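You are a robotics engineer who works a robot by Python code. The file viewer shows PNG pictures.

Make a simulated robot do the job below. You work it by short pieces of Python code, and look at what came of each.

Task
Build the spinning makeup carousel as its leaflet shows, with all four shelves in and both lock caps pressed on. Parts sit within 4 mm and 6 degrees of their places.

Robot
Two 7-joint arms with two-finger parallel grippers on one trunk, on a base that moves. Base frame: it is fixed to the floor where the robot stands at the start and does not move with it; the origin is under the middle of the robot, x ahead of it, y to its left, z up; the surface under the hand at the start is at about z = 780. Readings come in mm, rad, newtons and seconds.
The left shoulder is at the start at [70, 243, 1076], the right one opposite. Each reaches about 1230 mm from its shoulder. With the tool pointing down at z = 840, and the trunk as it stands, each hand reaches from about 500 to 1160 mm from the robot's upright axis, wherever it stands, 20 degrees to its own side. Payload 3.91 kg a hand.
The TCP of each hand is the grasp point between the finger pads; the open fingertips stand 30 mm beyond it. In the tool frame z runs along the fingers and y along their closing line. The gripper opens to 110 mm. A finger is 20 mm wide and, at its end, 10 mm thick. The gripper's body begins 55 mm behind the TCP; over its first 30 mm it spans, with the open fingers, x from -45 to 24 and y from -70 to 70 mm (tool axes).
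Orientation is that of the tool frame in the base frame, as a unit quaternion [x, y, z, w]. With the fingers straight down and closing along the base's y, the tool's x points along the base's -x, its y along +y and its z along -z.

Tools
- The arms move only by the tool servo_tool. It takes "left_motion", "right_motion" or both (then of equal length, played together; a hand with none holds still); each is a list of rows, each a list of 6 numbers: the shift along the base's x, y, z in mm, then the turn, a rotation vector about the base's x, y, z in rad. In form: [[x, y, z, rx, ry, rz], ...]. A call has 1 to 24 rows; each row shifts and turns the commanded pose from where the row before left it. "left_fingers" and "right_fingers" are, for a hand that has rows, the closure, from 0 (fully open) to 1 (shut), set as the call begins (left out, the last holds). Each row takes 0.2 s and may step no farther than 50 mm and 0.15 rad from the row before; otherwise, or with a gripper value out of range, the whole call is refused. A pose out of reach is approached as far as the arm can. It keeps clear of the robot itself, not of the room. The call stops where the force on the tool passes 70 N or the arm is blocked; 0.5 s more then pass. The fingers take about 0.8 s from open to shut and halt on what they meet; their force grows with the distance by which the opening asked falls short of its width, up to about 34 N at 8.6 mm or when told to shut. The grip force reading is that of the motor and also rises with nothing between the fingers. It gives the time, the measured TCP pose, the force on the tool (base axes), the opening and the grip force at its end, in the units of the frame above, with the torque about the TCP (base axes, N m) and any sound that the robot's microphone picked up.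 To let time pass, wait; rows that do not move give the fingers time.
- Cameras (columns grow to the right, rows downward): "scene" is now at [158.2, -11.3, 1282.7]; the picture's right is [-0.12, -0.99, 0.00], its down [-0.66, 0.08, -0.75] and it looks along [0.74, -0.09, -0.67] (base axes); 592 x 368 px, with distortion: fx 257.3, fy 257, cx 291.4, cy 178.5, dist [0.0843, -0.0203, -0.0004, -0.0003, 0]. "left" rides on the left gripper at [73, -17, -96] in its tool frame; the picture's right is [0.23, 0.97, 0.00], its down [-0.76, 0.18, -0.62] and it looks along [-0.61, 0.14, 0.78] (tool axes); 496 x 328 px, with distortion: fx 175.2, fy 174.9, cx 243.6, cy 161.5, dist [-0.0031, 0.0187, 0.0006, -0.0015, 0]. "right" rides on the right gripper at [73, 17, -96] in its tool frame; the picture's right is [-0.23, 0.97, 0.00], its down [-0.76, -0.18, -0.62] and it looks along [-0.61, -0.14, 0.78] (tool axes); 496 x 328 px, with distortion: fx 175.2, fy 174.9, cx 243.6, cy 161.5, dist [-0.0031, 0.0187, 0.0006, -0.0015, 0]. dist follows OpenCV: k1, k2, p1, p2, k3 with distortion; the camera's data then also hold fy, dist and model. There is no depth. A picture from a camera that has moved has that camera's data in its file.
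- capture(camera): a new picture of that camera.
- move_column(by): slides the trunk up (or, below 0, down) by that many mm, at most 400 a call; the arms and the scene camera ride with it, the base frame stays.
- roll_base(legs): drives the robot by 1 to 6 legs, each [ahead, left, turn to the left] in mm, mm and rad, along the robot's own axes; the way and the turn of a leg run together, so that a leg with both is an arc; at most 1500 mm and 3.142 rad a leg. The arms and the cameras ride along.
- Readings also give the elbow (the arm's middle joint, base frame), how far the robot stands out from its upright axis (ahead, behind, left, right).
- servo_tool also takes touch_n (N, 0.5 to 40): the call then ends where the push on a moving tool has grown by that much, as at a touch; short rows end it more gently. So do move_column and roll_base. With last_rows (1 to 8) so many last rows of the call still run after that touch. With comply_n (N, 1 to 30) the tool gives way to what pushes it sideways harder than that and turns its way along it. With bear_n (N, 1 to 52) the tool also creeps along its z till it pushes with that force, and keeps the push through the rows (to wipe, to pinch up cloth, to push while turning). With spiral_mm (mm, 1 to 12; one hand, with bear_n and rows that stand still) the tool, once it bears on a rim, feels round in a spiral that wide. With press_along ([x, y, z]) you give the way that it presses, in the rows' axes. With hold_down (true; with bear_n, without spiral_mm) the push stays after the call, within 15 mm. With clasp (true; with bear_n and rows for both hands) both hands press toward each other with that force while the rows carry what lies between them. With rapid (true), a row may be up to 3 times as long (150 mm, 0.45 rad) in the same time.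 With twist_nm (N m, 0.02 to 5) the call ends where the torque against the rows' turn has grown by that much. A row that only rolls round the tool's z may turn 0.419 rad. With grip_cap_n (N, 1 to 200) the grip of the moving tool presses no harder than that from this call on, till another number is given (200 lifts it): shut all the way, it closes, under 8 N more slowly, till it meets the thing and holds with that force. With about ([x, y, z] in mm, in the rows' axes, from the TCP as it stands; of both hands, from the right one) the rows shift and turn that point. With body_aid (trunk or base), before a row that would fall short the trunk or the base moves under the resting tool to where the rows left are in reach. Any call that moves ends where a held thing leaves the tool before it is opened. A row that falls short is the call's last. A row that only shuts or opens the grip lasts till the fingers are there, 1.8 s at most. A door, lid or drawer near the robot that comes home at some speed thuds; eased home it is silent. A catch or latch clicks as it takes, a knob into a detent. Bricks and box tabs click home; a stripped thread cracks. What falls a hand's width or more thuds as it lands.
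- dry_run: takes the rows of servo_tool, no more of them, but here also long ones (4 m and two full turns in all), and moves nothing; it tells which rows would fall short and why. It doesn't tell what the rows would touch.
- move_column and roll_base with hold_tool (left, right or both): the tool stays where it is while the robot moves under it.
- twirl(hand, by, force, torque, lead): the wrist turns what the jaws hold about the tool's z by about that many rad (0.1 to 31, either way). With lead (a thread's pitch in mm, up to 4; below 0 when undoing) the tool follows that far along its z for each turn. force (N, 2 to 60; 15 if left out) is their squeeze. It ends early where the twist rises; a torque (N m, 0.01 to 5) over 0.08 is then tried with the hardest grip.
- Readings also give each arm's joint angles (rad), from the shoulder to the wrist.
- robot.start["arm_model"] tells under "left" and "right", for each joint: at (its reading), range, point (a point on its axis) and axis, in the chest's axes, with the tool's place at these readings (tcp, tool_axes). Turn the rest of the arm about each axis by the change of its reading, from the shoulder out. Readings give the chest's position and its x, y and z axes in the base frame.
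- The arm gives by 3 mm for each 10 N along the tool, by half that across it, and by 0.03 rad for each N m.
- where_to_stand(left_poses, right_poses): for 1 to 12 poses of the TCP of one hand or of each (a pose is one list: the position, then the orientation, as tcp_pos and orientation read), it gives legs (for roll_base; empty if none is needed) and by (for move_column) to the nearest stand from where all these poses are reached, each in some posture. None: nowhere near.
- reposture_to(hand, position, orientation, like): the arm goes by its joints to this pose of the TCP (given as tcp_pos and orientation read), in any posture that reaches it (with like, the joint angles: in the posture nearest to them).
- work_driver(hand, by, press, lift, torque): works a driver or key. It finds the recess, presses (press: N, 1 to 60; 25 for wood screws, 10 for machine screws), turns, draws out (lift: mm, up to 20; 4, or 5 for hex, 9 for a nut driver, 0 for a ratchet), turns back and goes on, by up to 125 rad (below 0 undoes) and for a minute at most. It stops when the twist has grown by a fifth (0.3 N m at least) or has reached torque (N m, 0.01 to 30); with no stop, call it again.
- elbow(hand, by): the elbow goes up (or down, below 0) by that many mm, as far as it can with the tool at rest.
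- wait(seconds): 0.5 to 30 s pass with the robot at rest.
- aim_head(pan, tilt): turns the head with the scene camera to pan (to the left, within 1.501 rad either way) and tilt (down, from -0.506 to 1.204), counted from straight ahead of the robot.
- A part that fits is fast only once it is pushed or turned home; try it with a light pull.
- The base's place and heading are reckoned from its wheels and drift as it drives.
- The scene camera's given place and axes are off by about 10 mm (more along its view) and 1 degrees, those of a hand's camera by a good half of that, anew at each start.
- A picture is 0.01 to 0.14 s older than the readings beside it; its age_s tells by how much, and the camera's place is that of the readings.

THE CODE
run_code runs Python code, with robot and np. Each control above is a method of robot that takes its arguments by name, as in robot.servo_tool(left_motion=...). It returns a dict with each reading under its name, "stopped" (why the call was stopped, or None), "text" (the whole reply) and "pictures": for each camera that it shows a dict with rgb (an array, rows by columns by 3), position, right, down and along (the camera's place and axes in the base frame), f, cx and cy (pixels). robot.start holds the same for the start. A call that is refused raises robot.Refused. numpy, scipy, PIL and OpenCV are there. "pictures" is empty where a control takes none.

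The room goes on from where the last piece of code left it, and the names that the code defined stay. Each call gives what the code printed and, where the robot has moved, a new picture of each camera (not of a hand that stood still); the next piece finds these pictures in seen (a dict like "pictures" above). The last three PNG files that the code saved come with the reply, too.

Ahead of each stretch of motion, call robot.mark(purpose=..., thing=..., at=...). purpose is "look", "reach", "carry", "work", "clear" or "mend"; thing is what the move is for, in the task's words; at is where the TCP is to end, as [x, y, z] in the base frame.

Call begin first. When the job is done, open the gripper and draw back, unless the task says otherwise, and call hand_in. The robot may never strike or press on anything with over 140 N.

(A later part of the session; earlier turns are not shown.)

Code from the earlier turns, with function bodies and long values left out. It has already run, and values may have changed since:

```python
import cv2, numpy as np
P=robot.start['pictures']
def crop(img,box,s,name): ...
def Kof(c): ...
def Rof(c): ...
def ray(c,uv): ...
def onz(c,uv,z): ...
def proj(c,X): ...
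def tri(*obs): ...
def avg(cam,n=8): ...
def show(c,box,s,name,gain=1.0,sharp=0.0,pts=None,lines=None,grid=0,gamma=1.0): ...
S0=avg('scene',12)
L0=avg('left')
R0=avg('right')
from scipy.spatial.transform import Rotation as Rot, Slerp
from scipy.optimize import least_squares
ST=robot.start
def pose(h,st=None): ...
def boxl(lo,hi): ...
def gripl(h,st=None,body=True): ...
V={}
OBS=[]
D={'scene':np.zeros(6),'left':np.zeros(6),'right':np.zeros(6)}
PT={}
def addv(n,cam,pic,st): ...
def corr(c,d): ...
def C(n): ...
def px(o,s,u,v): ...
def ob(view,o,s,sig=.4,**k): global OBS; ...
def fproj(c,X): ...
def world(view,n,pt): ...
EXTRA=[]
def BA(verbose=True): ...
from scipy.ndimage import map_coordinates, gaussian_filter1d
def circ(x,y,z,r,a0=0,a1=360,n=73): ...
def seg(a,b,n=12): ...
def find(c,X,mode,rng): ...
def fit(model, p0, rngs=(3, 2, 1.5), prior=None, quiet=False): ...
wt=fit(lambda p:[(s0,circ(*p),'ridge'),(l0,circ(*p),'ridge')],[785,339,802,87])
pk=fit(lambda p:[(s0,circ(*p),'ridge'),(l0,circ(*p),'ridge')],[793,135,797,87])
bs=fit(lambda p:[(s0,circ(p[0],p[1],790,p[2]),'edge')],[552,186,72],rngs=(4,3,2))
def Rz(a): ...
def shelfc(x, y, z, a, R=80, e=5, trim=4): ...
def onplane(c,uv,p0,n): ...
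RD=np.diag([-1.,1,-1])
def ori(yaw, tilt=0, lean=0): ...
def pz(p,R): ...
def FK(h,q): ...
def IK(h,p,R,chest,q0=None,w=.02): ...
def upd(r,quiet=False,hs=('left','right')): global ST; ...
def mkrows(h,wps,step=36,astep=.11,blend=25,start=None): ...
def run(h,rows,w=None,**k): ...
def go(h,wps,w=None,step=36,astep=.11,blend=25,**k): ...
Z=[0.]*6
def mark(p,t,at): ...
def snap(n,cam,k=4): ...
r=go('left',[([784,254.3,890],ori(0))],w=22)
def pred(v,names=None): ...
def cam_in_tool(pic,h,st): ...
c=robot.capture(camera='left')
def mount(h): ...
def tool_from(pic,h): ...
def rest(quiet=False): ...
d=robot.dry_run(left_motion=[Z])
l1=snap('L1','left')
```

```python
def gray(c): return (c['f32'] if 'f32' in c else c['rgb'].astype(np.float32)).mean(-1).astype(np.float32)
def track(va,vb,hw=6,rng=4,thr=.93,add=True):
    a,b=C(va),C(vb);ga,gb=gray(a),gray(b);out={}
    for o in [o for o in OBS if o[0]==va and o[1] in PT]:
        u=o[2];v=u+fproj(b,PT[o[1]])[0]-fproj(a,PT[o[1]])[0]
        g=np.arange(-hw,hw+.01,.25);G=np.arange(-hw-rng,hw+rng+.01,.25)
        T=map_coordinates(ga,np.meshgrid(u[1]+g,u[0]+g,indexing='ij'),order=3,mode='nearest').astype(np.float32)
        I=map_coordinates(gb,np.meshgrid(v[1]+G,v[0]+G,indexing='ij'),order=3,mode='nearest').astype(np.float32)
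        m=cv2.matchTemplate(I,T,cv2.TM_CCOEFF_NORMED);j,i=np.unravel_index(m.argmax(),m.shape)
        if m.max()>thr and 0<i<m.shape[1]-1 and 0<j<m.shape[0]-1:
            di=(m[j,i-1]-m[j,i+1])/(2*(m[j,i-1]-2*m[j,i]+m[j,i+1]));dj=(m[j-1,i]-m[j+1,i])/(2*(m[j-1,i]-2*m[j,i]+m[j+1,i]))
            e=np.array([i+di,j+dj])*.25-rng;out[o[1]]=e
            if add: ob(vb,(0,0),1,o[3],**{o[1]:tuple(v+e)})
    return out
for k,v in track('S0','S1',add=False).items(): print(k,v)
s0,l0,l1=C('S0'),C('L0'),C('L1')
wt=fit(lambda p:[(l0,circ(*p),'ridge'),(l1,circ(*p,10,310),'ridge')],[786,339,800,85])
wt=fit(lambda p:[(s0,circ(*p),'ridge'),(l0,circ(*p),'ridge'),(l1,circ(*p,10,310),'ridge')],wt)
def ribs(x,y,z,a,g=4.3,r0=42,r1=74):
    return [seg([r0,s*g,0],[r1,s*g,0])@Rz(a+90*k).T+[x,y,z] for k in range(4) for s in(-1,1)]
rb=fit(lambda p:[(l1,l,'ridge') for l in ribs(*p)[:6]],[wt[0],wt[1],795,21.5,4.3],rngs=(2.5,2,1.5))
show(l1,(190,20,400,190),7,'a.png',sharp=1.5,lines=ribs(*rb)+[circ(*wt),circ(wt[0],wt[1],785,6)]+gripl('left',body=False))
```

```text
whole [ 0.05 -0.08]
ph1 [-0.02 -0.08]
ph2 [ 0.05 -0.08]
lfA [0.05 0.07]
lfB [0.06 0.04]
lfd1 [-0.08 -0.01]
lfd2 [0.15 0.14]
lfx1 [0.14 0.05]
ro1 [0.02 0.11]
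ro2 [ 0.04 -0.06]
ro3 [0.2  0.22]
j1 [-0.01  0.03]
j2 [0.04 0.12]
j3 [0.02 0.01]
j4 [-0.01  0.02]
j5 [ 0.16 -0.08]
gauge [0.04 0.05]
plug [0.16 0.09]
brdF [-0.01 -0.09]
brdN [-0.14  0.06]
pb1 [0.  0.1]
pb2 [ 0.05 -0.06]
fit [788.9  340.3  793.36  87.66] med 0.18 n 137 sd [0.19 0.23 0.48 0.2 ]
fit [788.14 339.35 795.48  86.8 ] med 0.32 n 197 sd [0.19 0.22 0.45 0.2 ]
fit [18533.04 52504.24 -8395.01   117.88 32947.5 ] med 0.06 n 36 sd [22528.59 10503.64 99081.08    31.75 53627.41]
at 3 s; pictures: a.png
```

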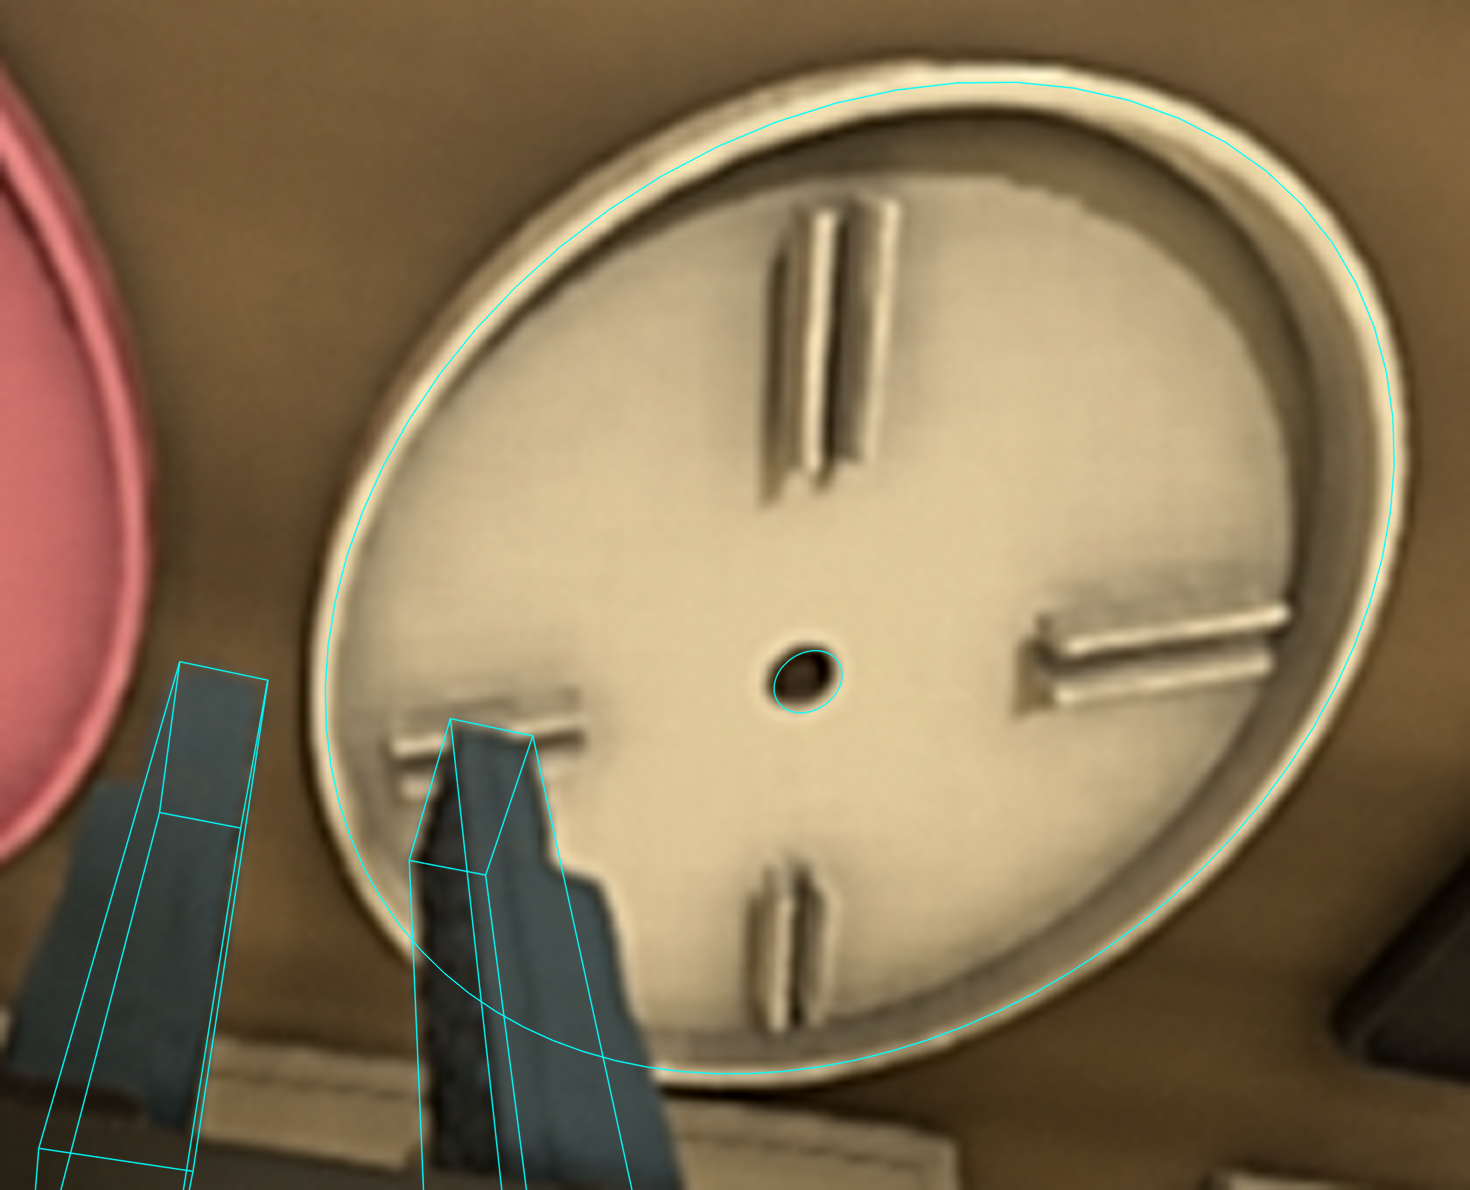

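```python
track('S0','S1')
ob('S1',(100,80),10,.4,L_s3=(240,476),L_s2=(338,472),L_s0=(666,457))
ob('L1',(190,20),7,.8,L_tpm=(263,686),L_tpp=(455,724),L_tmp=(416,862))
BA(False)
def chk():
    s0,l0,l1=C('S0'),C('L0'),C('L1')
    for c,rg in((s0,(0,360)),(l0,(0,360)),(l1,(10,310))):
        fit(lambda p:[(c,circ(p[0],p[1],800,p[2],*rg),'ridge')],[786,339,85],rngs=(4,3,2))
chk()
show(C('L1'),(0,0,230,200),6,'a.png',sharp=1.5,grid=10,gain=1.2)
show(C('L1'),(330,60,496,300),5,'b.png',sharp=1.5,grid=10,gain=1.2)
show(C('L0'),(300,100,496,260),6,'c.png',sharp=1.5,grid=10,gain=1.1)
```

```text
scene [ 1.14 -6.88  7.33  1.97 15.06 10.51] +- [2.04 1.64 0.85 2.42 2.41 1.32]
left [ 4.13  5.   -1.98 -8.78  0.12  5.97] +- [0.24 0.36 0.58 1.87 1.91 2.08]
right [-0.71 -1.07  2.45 -5.28  2.94 -0.09] +- [0.32 0.48 0.58 4.02 2.91 2.52]
L0 rms 0.33 []
L1 rms 0.45 [('whole', [0.9, 0.1])]
R0 rms 0.16 []
S0 rms 0.30 []
S1 rms 0.28 [('L_s3', [1.1, 0.4]), ('L_s2', [1.0, 0.4])]
fit [784.02 339.11  85.14] med 0.21 n 73 sd [0.33 0.2  0.16]
fit [785.27 339.41  85.16] med 0.11 n 73 sd [0.13 0.13 0.1 ]
fit [786.14 336.74  84.75] med 0.10 n 73 sd [0.08 0.06 0.06]
at 3 s; pictures: a.png, b.png, c.png
```

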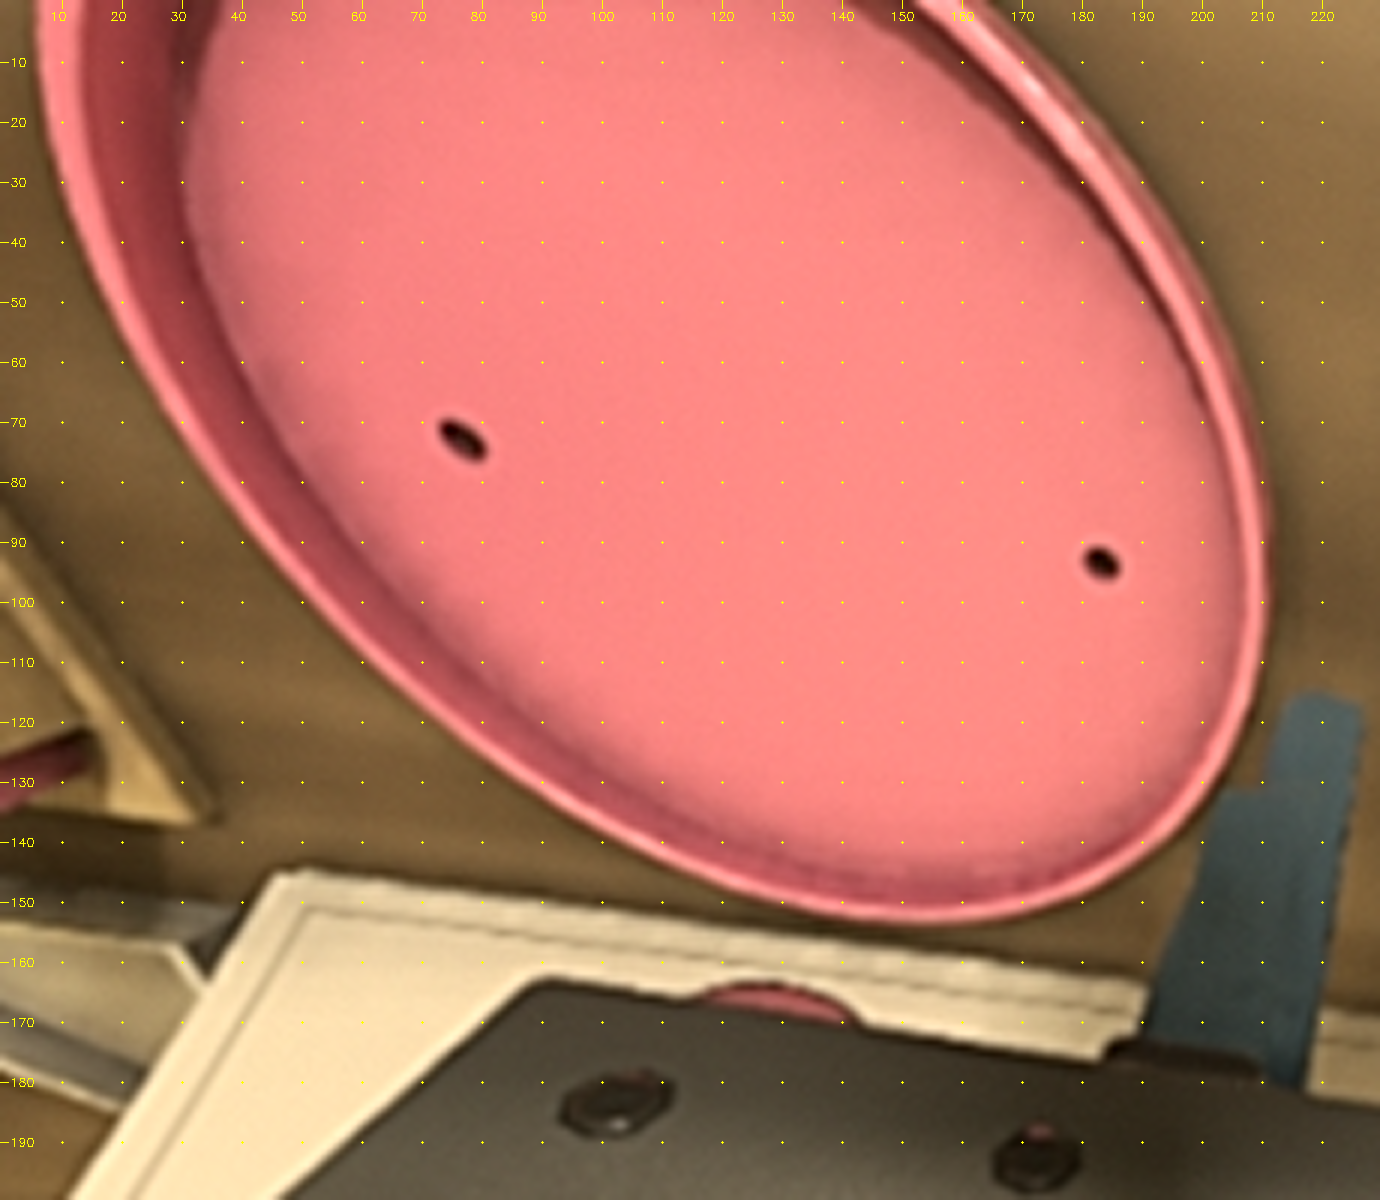

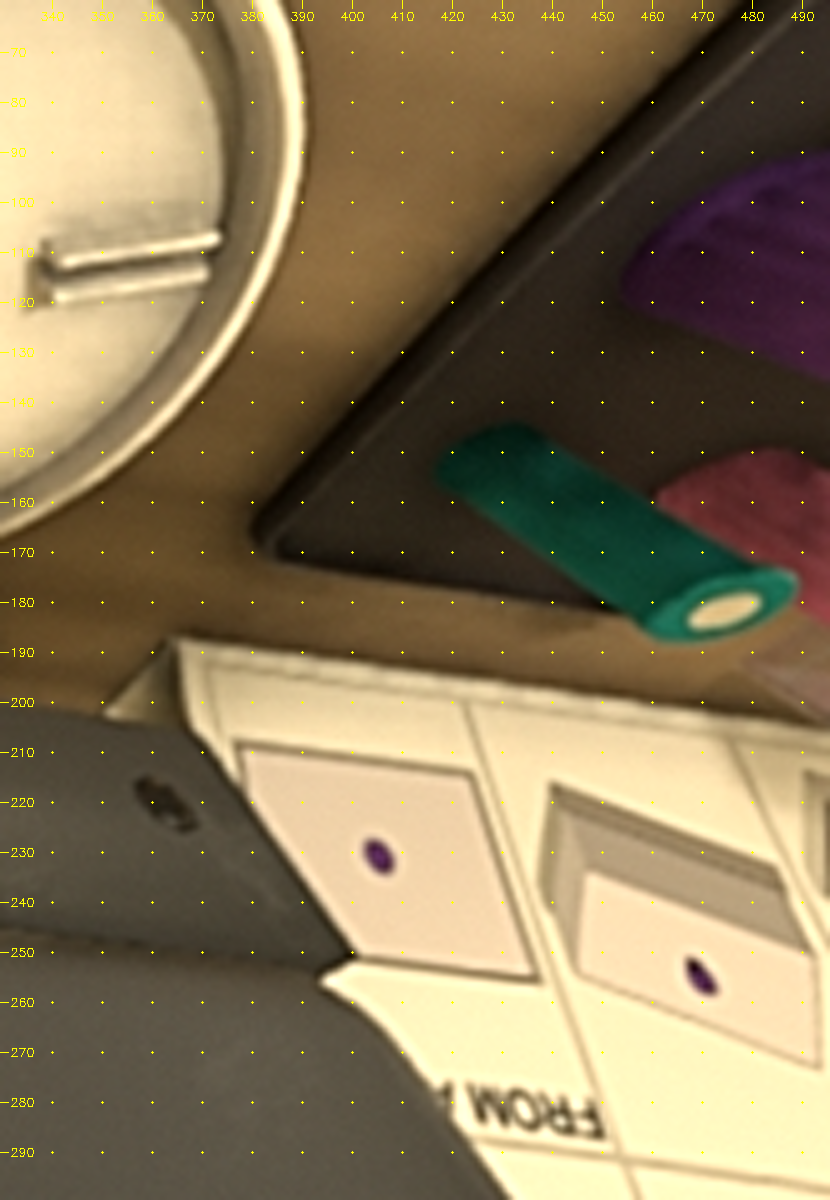

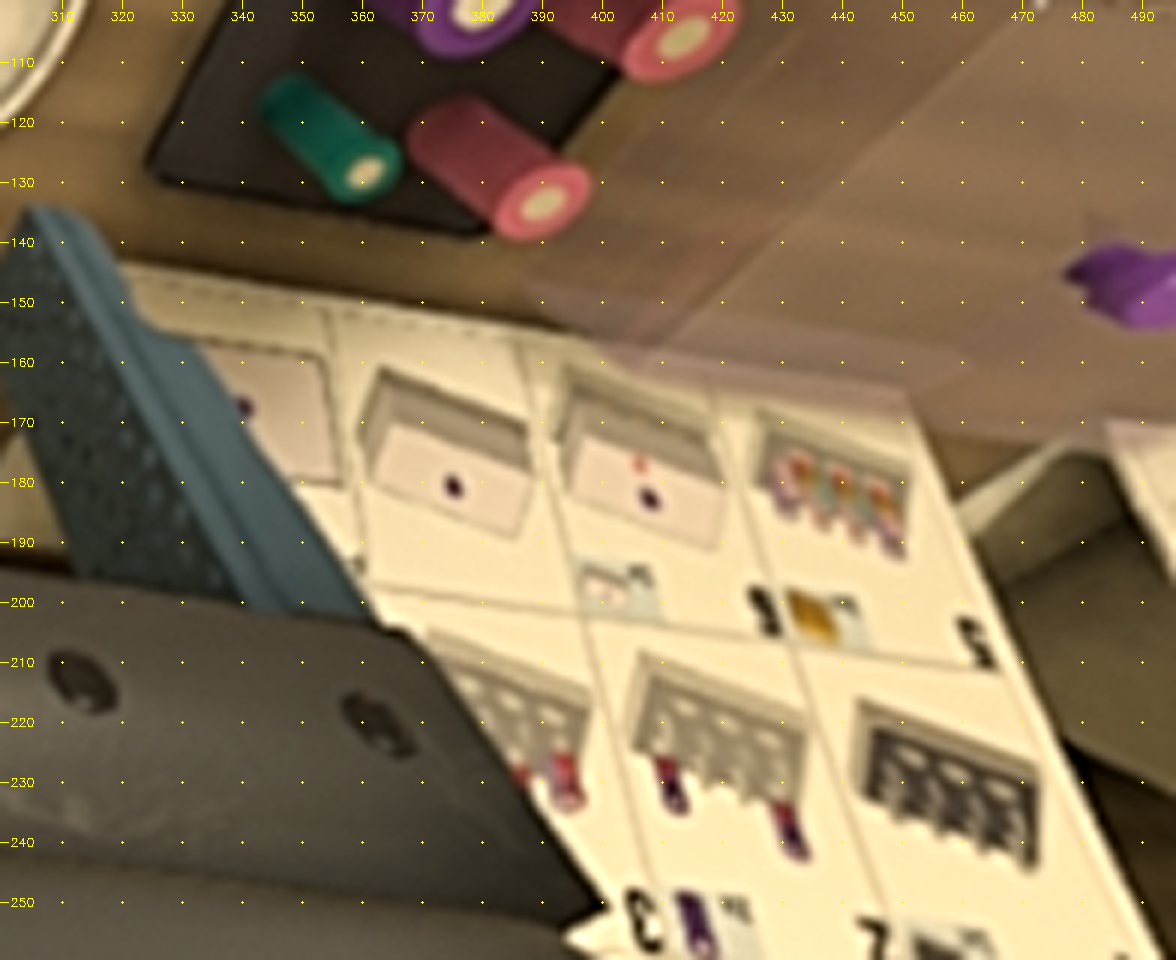

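```python
ob('L1',(330,60),5,.4,hd1=(379,856),hd2=(701,976),ro1=(724,610))
ob('L1',(0,0),6,.4,ph2=(463,441),ph1=(1102,562))
ob('L0',(300,100),6,.4,hd1=(243,408),hd2=(453,486))
OBS=[o for o in OBS if o[1] not in('lfA','lfB') or o[0][0]=='S']
def with_pose(pic,h,st):
    p,R=pose(h,st);t,M=mount(h);o=dict(pic);o['position']=p+R@t;o['right'],o['down'],o['along']=M@R.T;return o
print('camera-derived');BA(False);chk()
Vbak={k:(v[0],v[1],dict(v[2])) for k,v in V.items()}
r1=r
for n,st in(('S0',robot.start),('L0',robot.start),('R0',robot.start),('S1',r1),('L1',r1)):
    cam,pic,_=V[n];addv(n,cam,pic if cam=='scene' else with_pose(pic,cam,st),st)
print('reading-derived');BA(False);chk()
for st in(robot.start,r1):
    for h in('left','right'):
        a,b,_=FK(h,np.array(st[h+'_joint angles']));print(h,a@np.array(st['chest axes'])+st['chest position']-st[h+'_tcp_pos'])
```

```text
camera-derived
scene [ 1.25 -6.75  7.38  2.13 14.95 10.39] +- [2.13 1.77 0.89 2.65 2.53 1.36]
left [ 4.21  4.87 -2.04 -9.79 -0.61  6.23] +- [0.25 0.36 0.58 1.9  2.01 2.21]
right [-0.72 -1.17  2.41 -5.85  3.   -0.06] +- [0.32 0.48 0.58 4.06 2.98 2.52]
L0 rms 0.32 []
L1 rms 0.45 []
R0 rms 0.16 []
S0 rms 0.31 []
S1 rms 0.27 [('L_s3', [1.0, 0.4]), ('L_s2', [1.0, 0.4])]
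fit [783.91 339.04  85.15] med 0.21 n 73 sd [0.33 0.21 0.16]
fit [785.65 339.33  85.19] med 0.10 n 73 sd [0.14 0.13 0.1 ]
fit [786.3  336.71  84.77] med 0.10 n 73 sd [0.08 0.06 0.06]
reading-derived
scene [  1.84 -13.14   4.54  -7.71  15.2    6.6 ] +- [2.11 1.74 0.87 2.62 2.53 1.32]
left [ 3.29  6.39 -1.61  1.01  6.67  3.89] +- [0.25 0.36 0.58 1.86 2.   2.21]
right [-0.42  0.25  2.74  4.26  1.56 -2.31] +- [0.32 0.48 0.58 4.03 2.96 2.51]
L0 rms 0.31 []
L1 rms 0.42 []
R0 rms 0.15 []
S0 rms 0.30 []
S1 rms 0.13 []
fit [779.93 338.71  84.87] med 0.21 n 73 sd [0.34 0.23 0.18]
fit [781.99 339.21  84.85] med 0.10 n 73 sd [0.13 0.13 0.09]
fit [782.17 338.71  84.69] med 0.11 n 73 sd [0.09 0.07 0.07]
left [-11.89   0.02   7.94]
right [-10.77   0.72   7.71]
left [-7.58 -0.03 10.43]
right [-10.36  -0.13   9.74]
at 3 s; pictures: none, as the robot has not moved
```

```python
V.update(Vbak)
def rel(h,wps,w=None,**k):
    p,R=pose(h);W=[]
    for x in wps:
        if isinstance(x,tuple): W.append((p+np.array(x[0],float),x[1]@R))
        else: W.append(p+np.array(x,float))
    return go(h,W,w,**k)
rest(True)
rel('left',[[2,-1.6,-62]],step=25)
r=rel('left',[[0,0,-12]],step=5,touch_n=4)
if not r['stopped']:
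    r=run('left',[Z],w=0)
r2=r
rest()
l2=snap('L2','left');s2=snap('S2','scene')
show(l2,(0,0,496,230),3.4,'a.png',sharp=1,pts=list(pred('L2').values()),grid=20)
```

```text
left [783.5 253.3 830.1] ypr [-0.    0.11  0.  ] w 21.4 g 0.1 F [-0.3, 0.4, 0.1] M [-0.03, 0.01, -0.02]
  t 4.0 stopped: None {"left joints allow a turn about the tool's z of": [3.84, -2.094]}
left [784.6 251.  817.7] ypr [-0.  0.  0.] w 21.4 g 0.1 F [0.7, 0.3, 0.1] M [-0.05, 0.02, 0.0]
  t 5.3 stopped: None {"left joints allow a turn about the tool's z of": [3.84, -2.094]}
left [784.6 251.  817.9] ypr [-0.11  0.    0.  ] w 3.5 g 33.7 F [0.0, 0.2, 1.8] M [-0.02, 0.01, -0.05]
  t 5.8 stopped: None {'left_mean force': [-0.1, -0.04, 0.42], 'right_mean force': [-0.15, 0.26, 0.1], "left joints allow a turn about the tool's z of": [3.84, -2.094]}
rest left [785.09 251.92 816.97] ypr [-0.16  0.13 -0.03] moved [ 0.49  0.92 -0.93]
rest right [ 828.95 -320.34 1057.7 ] ypr [0.09 0.03 0.23] moved [ 0.55 -0.44 -1.4 ]
at 6 s; pictures: scene, left, a.png
```

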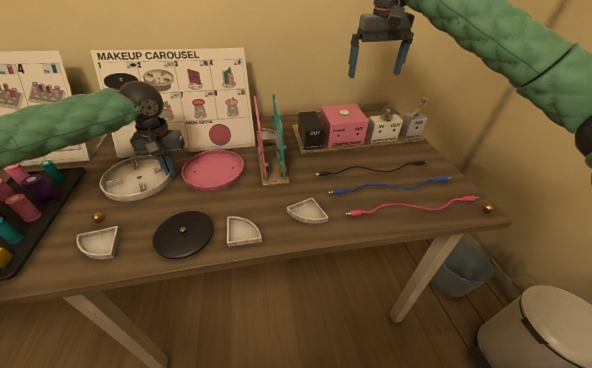

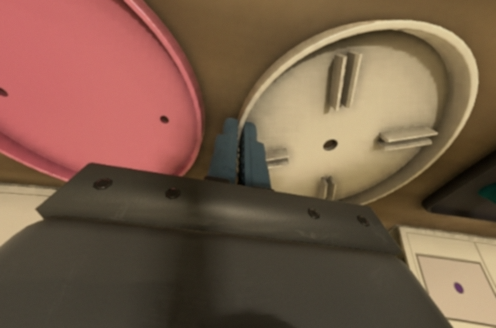

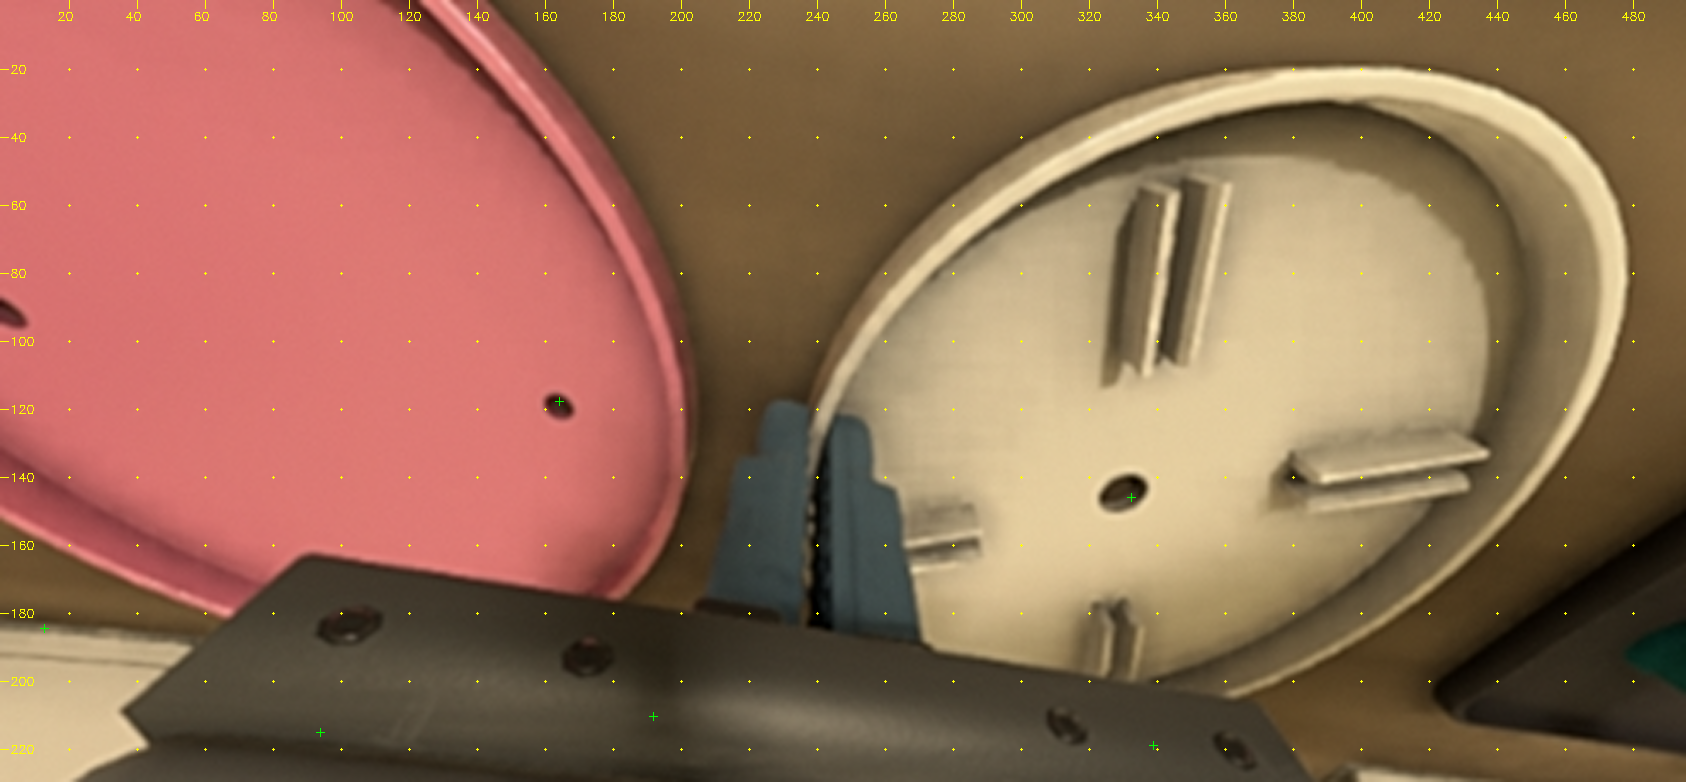

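```python
ob('L2',(0,0),3.4,.4,ph1=(559,406));ob('L2',(0,0),1,.8,hd1=(458.5,287))
track('S1','S2')
mark('carry','white bottom tray onto the base pin',[598,102,829])
r=go('left',[[783,252,872],([592,235,872],ori(23.5))],blend=30)
r3=r
rest()
l3=snap('L3','left');s3=snap('S3','scene')
show(l3,(0,0,496,230),3.4,'a.png',sharp=1,pts=list(pred('L3').values()),grid=20,gamma=.8,lines=[circ(bs[0],bs[1],790,bs[2])])
show(s3,(60,130,280,280),6,'b.png',sharp=1,gamma=.8,lines=gripl('left',body=False))
```

```text
left [592.  235.5 871.3] ypr [23.79  0.02  0.11] w 3.4 g 34.1 F [-0.3, 0.7, -1.3] M [-0.15, -0.07, -0.02]
  t 8.3 stopped: None {"left joints allow a turn about the tool's z of": [4.538, -1.396]}
rest left [592.1  234.87 873.11] ypr [23.78  0.1   0.09] moved [ 0.1  -0.63  1.81]
rest right [ 829.13 -319.86 1057.59] ypr [0.1  0.01 0.24] moved [ 0.63 -0.46 -1.51]
at 8 s; pictures: scene, left, a.png, b.png
```

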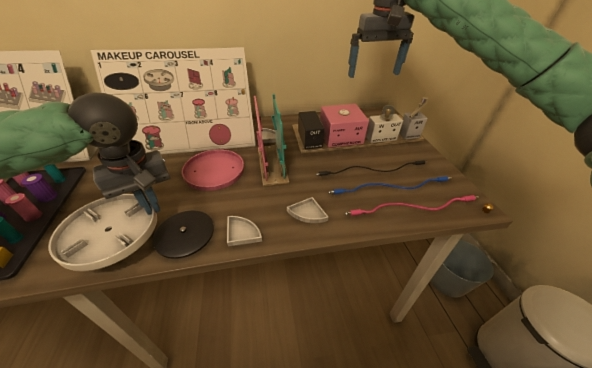

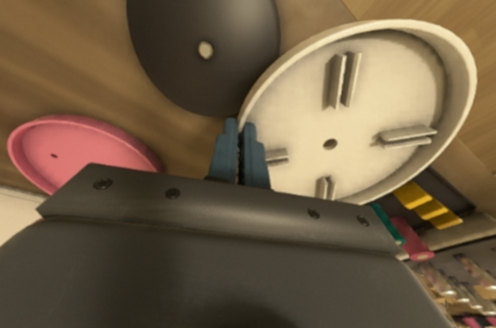

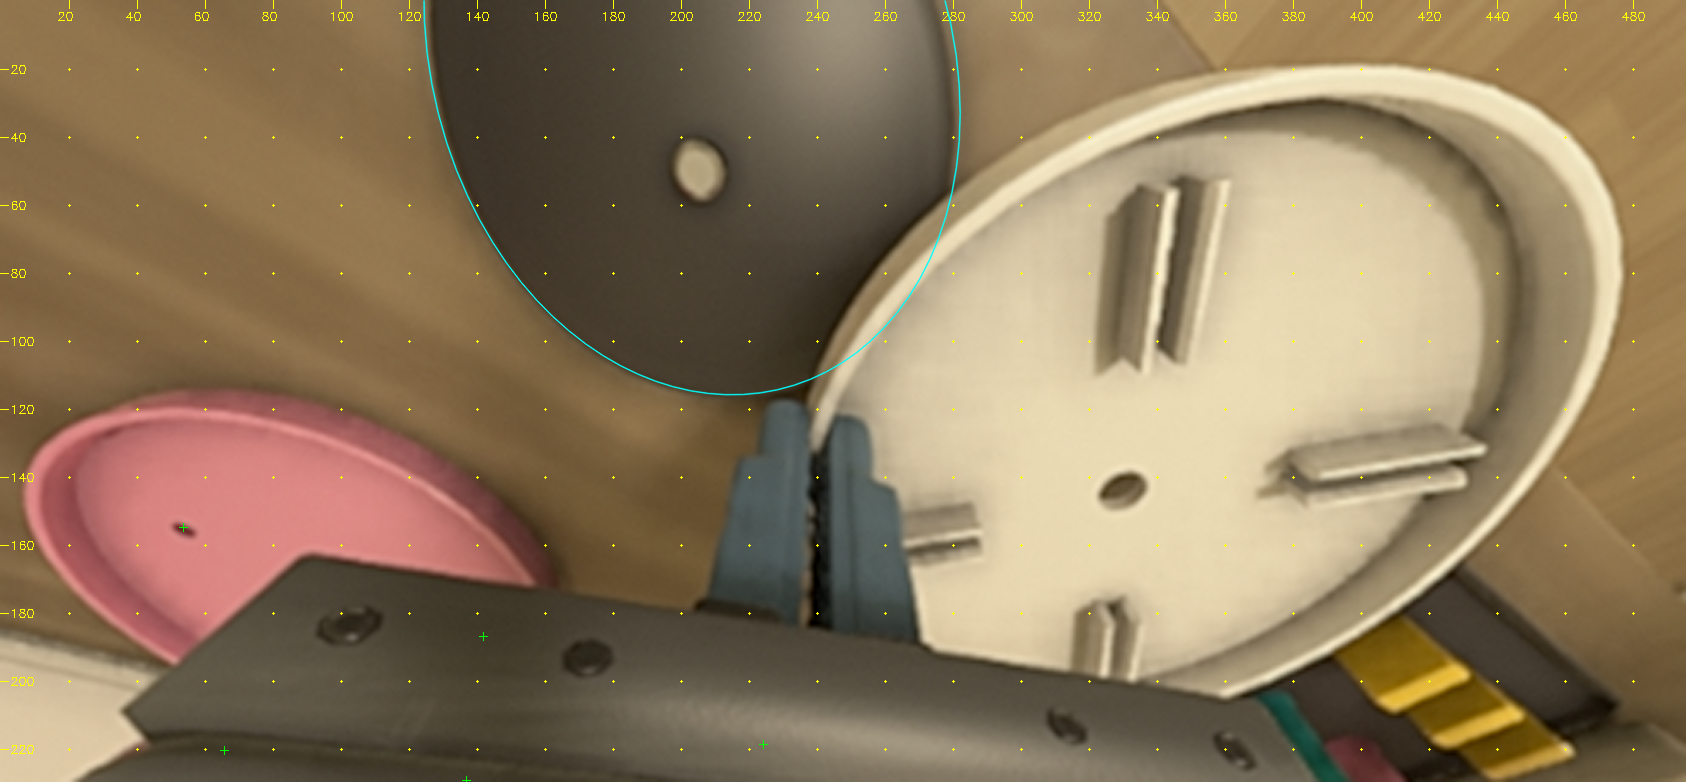

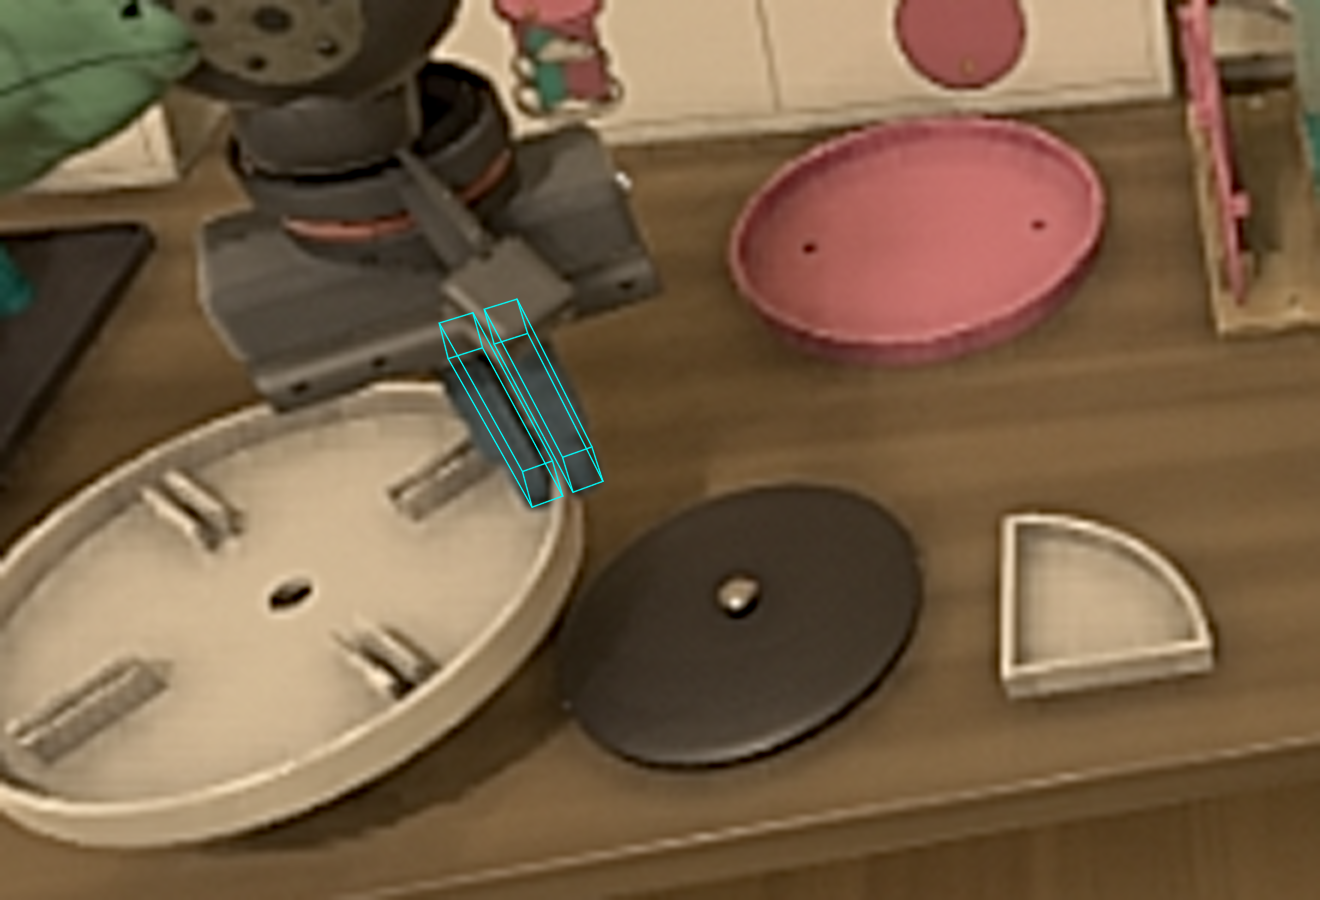

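```python
E={}  # (hand, time key) -> 6-vector true-minus-nominal hand pose
def tkey(v): return v[1:]
def hcorr(h,v,e):
    p,R=pose(h,V[v][2]);d=e.get((h,tkey(v)))
    if d is None: return p,R,np.zeros(3),np.eye(3)
    return p,R,d[:3],Rot.from_rotvec(d[3:]/1000).as_matrix()
def camv(v,d,e):
    cam=V[v][0];c=corr(V[v][1],d[cam])
    if cam!='scene':
        p,R,t,Q=hcorr(cam,v,e);c['position']=p+t+Q@(c['position']-p);c['right'],c['down'],c['along']=Rof(c)@Q.T
    return c
def C(n): return camv(n,D,E)
def toolv(h,v):
    p,R,t,Q=hcorr(h,v,E);return p+t,Q@R
def world(view,n,pt,e=None):
    if n[:2] in('L_','R_'):
        h='left' if n[0]=='L' else 'right';p,R,t,Q=hcorr(h,view,E if e is None else e);p=p+t;R=Q@R
        w=V[view][2][h+'_gripper_width']/2;k=n[2:];b=pt['scrB']
        if k[0]=='s':
            a=pt['scrA'];t=[a[0],[-b[0],-a[1],a[1],b[0]][int(k[1])],a[2]]
        elif k[0]=='t': t=[{'p':1,'m':-1}[k[1]]*(10+b[1]),{'p':1,'m':-1}[k[2]]*(w+b[2]),30]
        return p+R@np.array(t)
    return pt[n]
from scipy.sparse import lil_matrix
def BA(verbose=(),se=(1.0,2.0)):
    names=sorted({o[1] for o in OBS if o[1][:2] not in('L_','R_')})
    names=[n for n in names if len({('S' if o[0][0]=='S' else o[0]) for o in OBS if o[1]==n})>1]
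    for n in names:
        if n not in PT: PT[n]=tri(*[(C(o[0]),o[2]) for o in OBS if o[1]==n])[0]
    names+=['scrA','scrB']
    use=[o for o in OBS if o[1] in names or o[1][:2] in('L_','R_')]
    vs=sorted({o[0] for o in use});by={v:[o for o in use if o[0]==v] for v in vs}
    ek=sorted({(V[v][0],tkey(v)) for v in vs if v[0]!='S'}|{('left' if o[1][0]=='L' else 'right',tkey(o[0])) for o in use if o[1][:2] in('L_','R_')})
    cams=['scene','left','right'];n0=18+6*len(ek)
    pr=np.array([8,8,14,14,14,14]+[4,4,6,9,9,9]*2+([se[0]]*3+[se[1]]*3)*len(ek),float)
    UV={v:np.array([o[2] for o in by[v]]) for v in vs};SG={v:np.array([o[3] for o in by[v]])[:,None] for v in vs}
    def un(x): return {c:x[6*i:6*i+6] for i,c in enumerate(cams)},{k:x[18+6*i:24+6*i] for i,k in enumerate(ek)},{n:x[n0+3*i:n0+3+3*i] for i,n in enumerate(names)}
    def f(x):
        d,e,pt=un(x);r=[]
        for v in vs: r.append(((fproj(camv(v,d,e),[world(v,o[1],pt,e) for o in by[v]])-UV[v])/SG[v]).ravel())
        r.append(x[:n0]/pr);r.append(pt['scrB'][1:]/.4)
        for g in EXTRA: r.append(np.atleast_1d(g(pt)))
        return np.concatenate(r)
    x0=np.concatenate([D[c] for c in cams]+[E.get(k,np.zeros(6)) for k in ek]+[PT[n] for n in names])
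    s=least_squares(f,x0,loss='soft_l1',f_scale=2,max_nfev=12,x_scale='jac')
    d,e,pt=un(s.x.copy());D.update(d);E.update(e);PT.update(pt)
    sd=un(np.sqrt(np.diag(np.linalg.pinv(s.jac.T@s.jac))))
    for c in cams: print(c,D[c],'+-',sd[0][c])
    for k in ek: print(k,E[k])
    for n in verbose: print(n,PT[n],'+-',sd[2][n])
    for v in vs:
        e=fproj(C(v),[world(v,o[1],PT) for o in by[v]])-UV[v]
        print(v,'rms %.2f'%np.sqrt((e**2).mean()),[(o[1],np.round(q,1).tolist()) for o,q in zip(by[v],e) if np.hypot(*q)>2.2*o[3]])
OBS=[o for o in OBS if not(o[0] in('S1','S2') and o[1][:2] not in('L_','R_'))]
ob('L3',(0,0),3.4,.4,ph2=(184,529),pin=(699,169),hole3=(1122,490))
ob('S3',(60,130),6,.4,pin=(738,590),hole3=(291,594),L_s3=(300,387),L_s2=(380,362),L_s0=(627,286))
BA(['pin','hole3','whole','ph1','ph2','scrA','scrB'])
l3,s3=C('L3'),C('S3');s0=C('S0')
bs=fit(lambda p:[(l3,circ(*p,-75,15,30),'edge'),(l3,circ(*p,90,140,15),'edge'),(s0,circ(*p,-70,100),'edge')],[564,180,790,63])
def tcirc(p,a0,a1,r=None): return circ(0,0,0,p[5] if r is None else r,a0,a1)@Rot.from_rotvec([p[3],p[4],0],degrees=True).as_matrix().T+p[:3]
w3=fit(lambda p:[(l3,tcirc(p,90,270),'ridge'),(s3,tcirc(p,60,270),'ridge')],[558,313,856,0,0,85],rngs=(5,4,3))
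show(l3,(185,30,225,70),20,'a.png',sharp=1.5,lines=[circ(*PT['pin'],4),circ(bs[0],bs[1],bs[2],5.5)])
show(s3,(170,218,196,244),30,'b.png',sharp=1,lines=[circ(*PT['pin'],4),circ(bs[0],bs[1],bs[2],5.5)])
```

```text
scene [  0.46 -10.79   6.06  -3.3   16.55   9.49] +- [2.27 2.74 1.57 3.9  2.71 2.02]
left [ 4.01  5.91 -2.73 -4.02  1.32  4.46] +- [0.31 0.61 0.82 3.89 2.59 2.27]
right [-0.71 -0.15  1.66 -0.08  2.31 -0.97] +- [0.36 0.63 0.82 4.83 3.2  2.65]
('left', '0') [ 0.66 -0.47 -0.75  0.61 -0.07 -0.38]
('left', '1') [-0.92  1.03  0.49 -0.04  0.99  0.48]
('left', '2') [ 0.41 -0.41  0.38  0.05 -0.09 -0.2 ]
('left', '3') [-0.25 -0.03 -0.53 -0.3  -1.01  0.42]
('right', '0') [-0.05  0.    0.3   0.17 -0.11 -0.12]
pin [565.71 180.85 800.64] +- [1.05 0.78 2.17]
hole3 [554.6  311.32 838.9 ] +- [1.14 1.51 1.94]
whole [785.08 338.92 785.1 ] +- [1.34 1.3  2.38]
ph1 [791.27 189.57 782.71] +- [1.26 0.76 1.9 ]
ph2 [795.94  79.6  782.48] +- [1.32 0.9  1.51]
scrA [ 23.01  25.13 -63.31] +- [0.62 0.17 0.7 ]
scrB [45.79 -0.28  0.57] +- [0.26 0.22 0.29]
L0 rms 0.19 []
L1 rms 0.18 []
L2 rms 0.09 []
L3 rms 0.08 []
R0 rms 0.12 []
S0 rms 0.23 []
S1 rms 0.18 []
S3 rms 0.18 []
fit [566.4  180.97 787.9   65.  ] med 0.10 n 118 sd [0.17 0.1  0.41 0.17]
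fit [553.94 311.32 853.46  -0.96  -0.64  85.97] med 0.11 n 146 sd [0.16 0.08 0.17 0.1  0.1  0.15]
at 8 s; pictures: a.png, b.png
```

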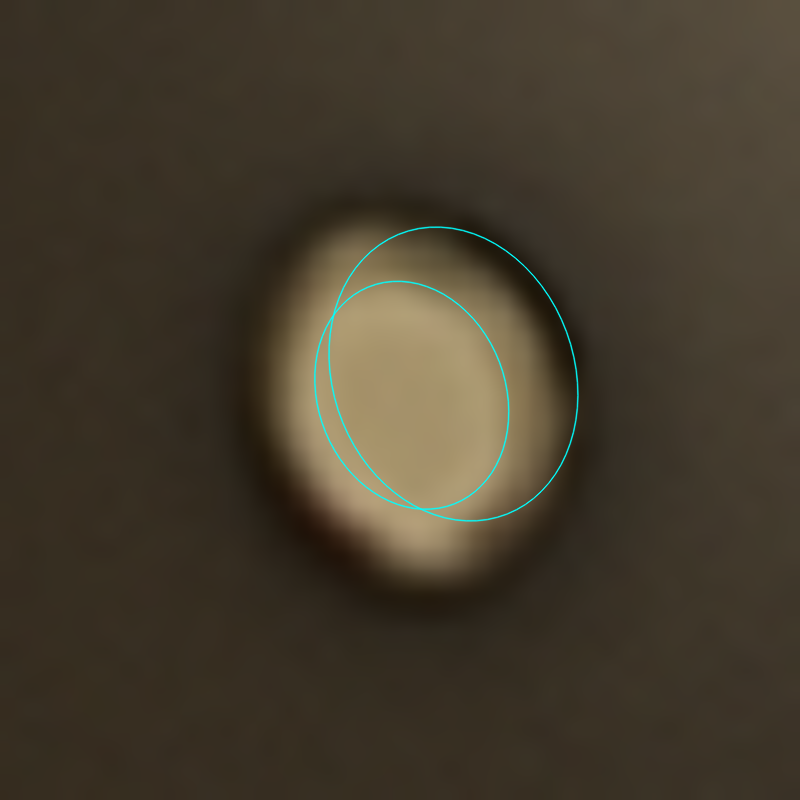

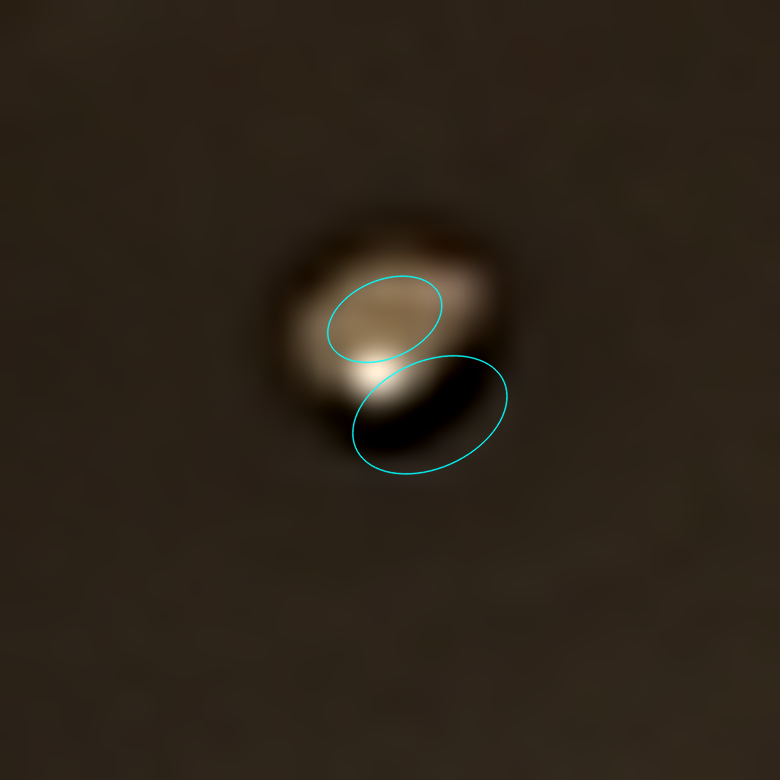

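```python
def RV(x,y,z): return Rot.from_rotvec([x,y,z],degrees=True).as_matrix()
def held(h,Pn,Pt,Q=np.eye(3)):
    p,R=pose(h);return (np.array(Pt,float)+Q@(p-np.array(Pn,float)),Q@R)
Q=RV(.75,.4,0);Pn=[554.4,311.3,839]
go('left',[held('left',Pn,[565,192,824],Q),held('left',Pn,[565.9,180.9,809],Q)],step=30)
rest()
l4=snap('L4','left');s4=snap('S4','scene')
w4=fit(lambda p:[(l4,tcirc(p,90,270),'ridge'),(s4,tcirc(p,60,270),'ridge')],[566,181,824,0,0,85.5],rngs=(4,3,2))
show(l4,(300,120,360,170),16,'a.png',sharp=1,lines=[circ(*PT['pin'],5.5)])
show(s4,(120,160,270,280),8,'b.png',sharp=1,gamma=.8,lines=[circ(565.9,180.9,809,6),circ(565.9,180.9,823.5,86)])
```

```text
left [603.2 103.3 840.9] ypr [23.79  1.08  0.12] w 3.4 g 34.3 F [-0.7, 0.0, -1.7] M [-0.15, -0.05, -0.02]
  t 10.7 stopped: None {"left joints allow a turn about the tool's z of": [4.712, -1.222]}
rest left [603.34 104.1  841.2 ] ypr [23.79  1.06  0.03] moved [0.14 0.8  0.3 ]
rest right [ 830.22 -320.67 1056.94] ypr [0.03 0.06 0.11] moved [ 2.52  0.13 -0.46]
fit [565.69 181.05 823.94  -0.37  -0.5   86.27] med 0.10 n 146 sd [0.16 0.08 0.2  0.11 0.11 0.13]
at 11 s; pictures: scene, left, a.png, b.png
```

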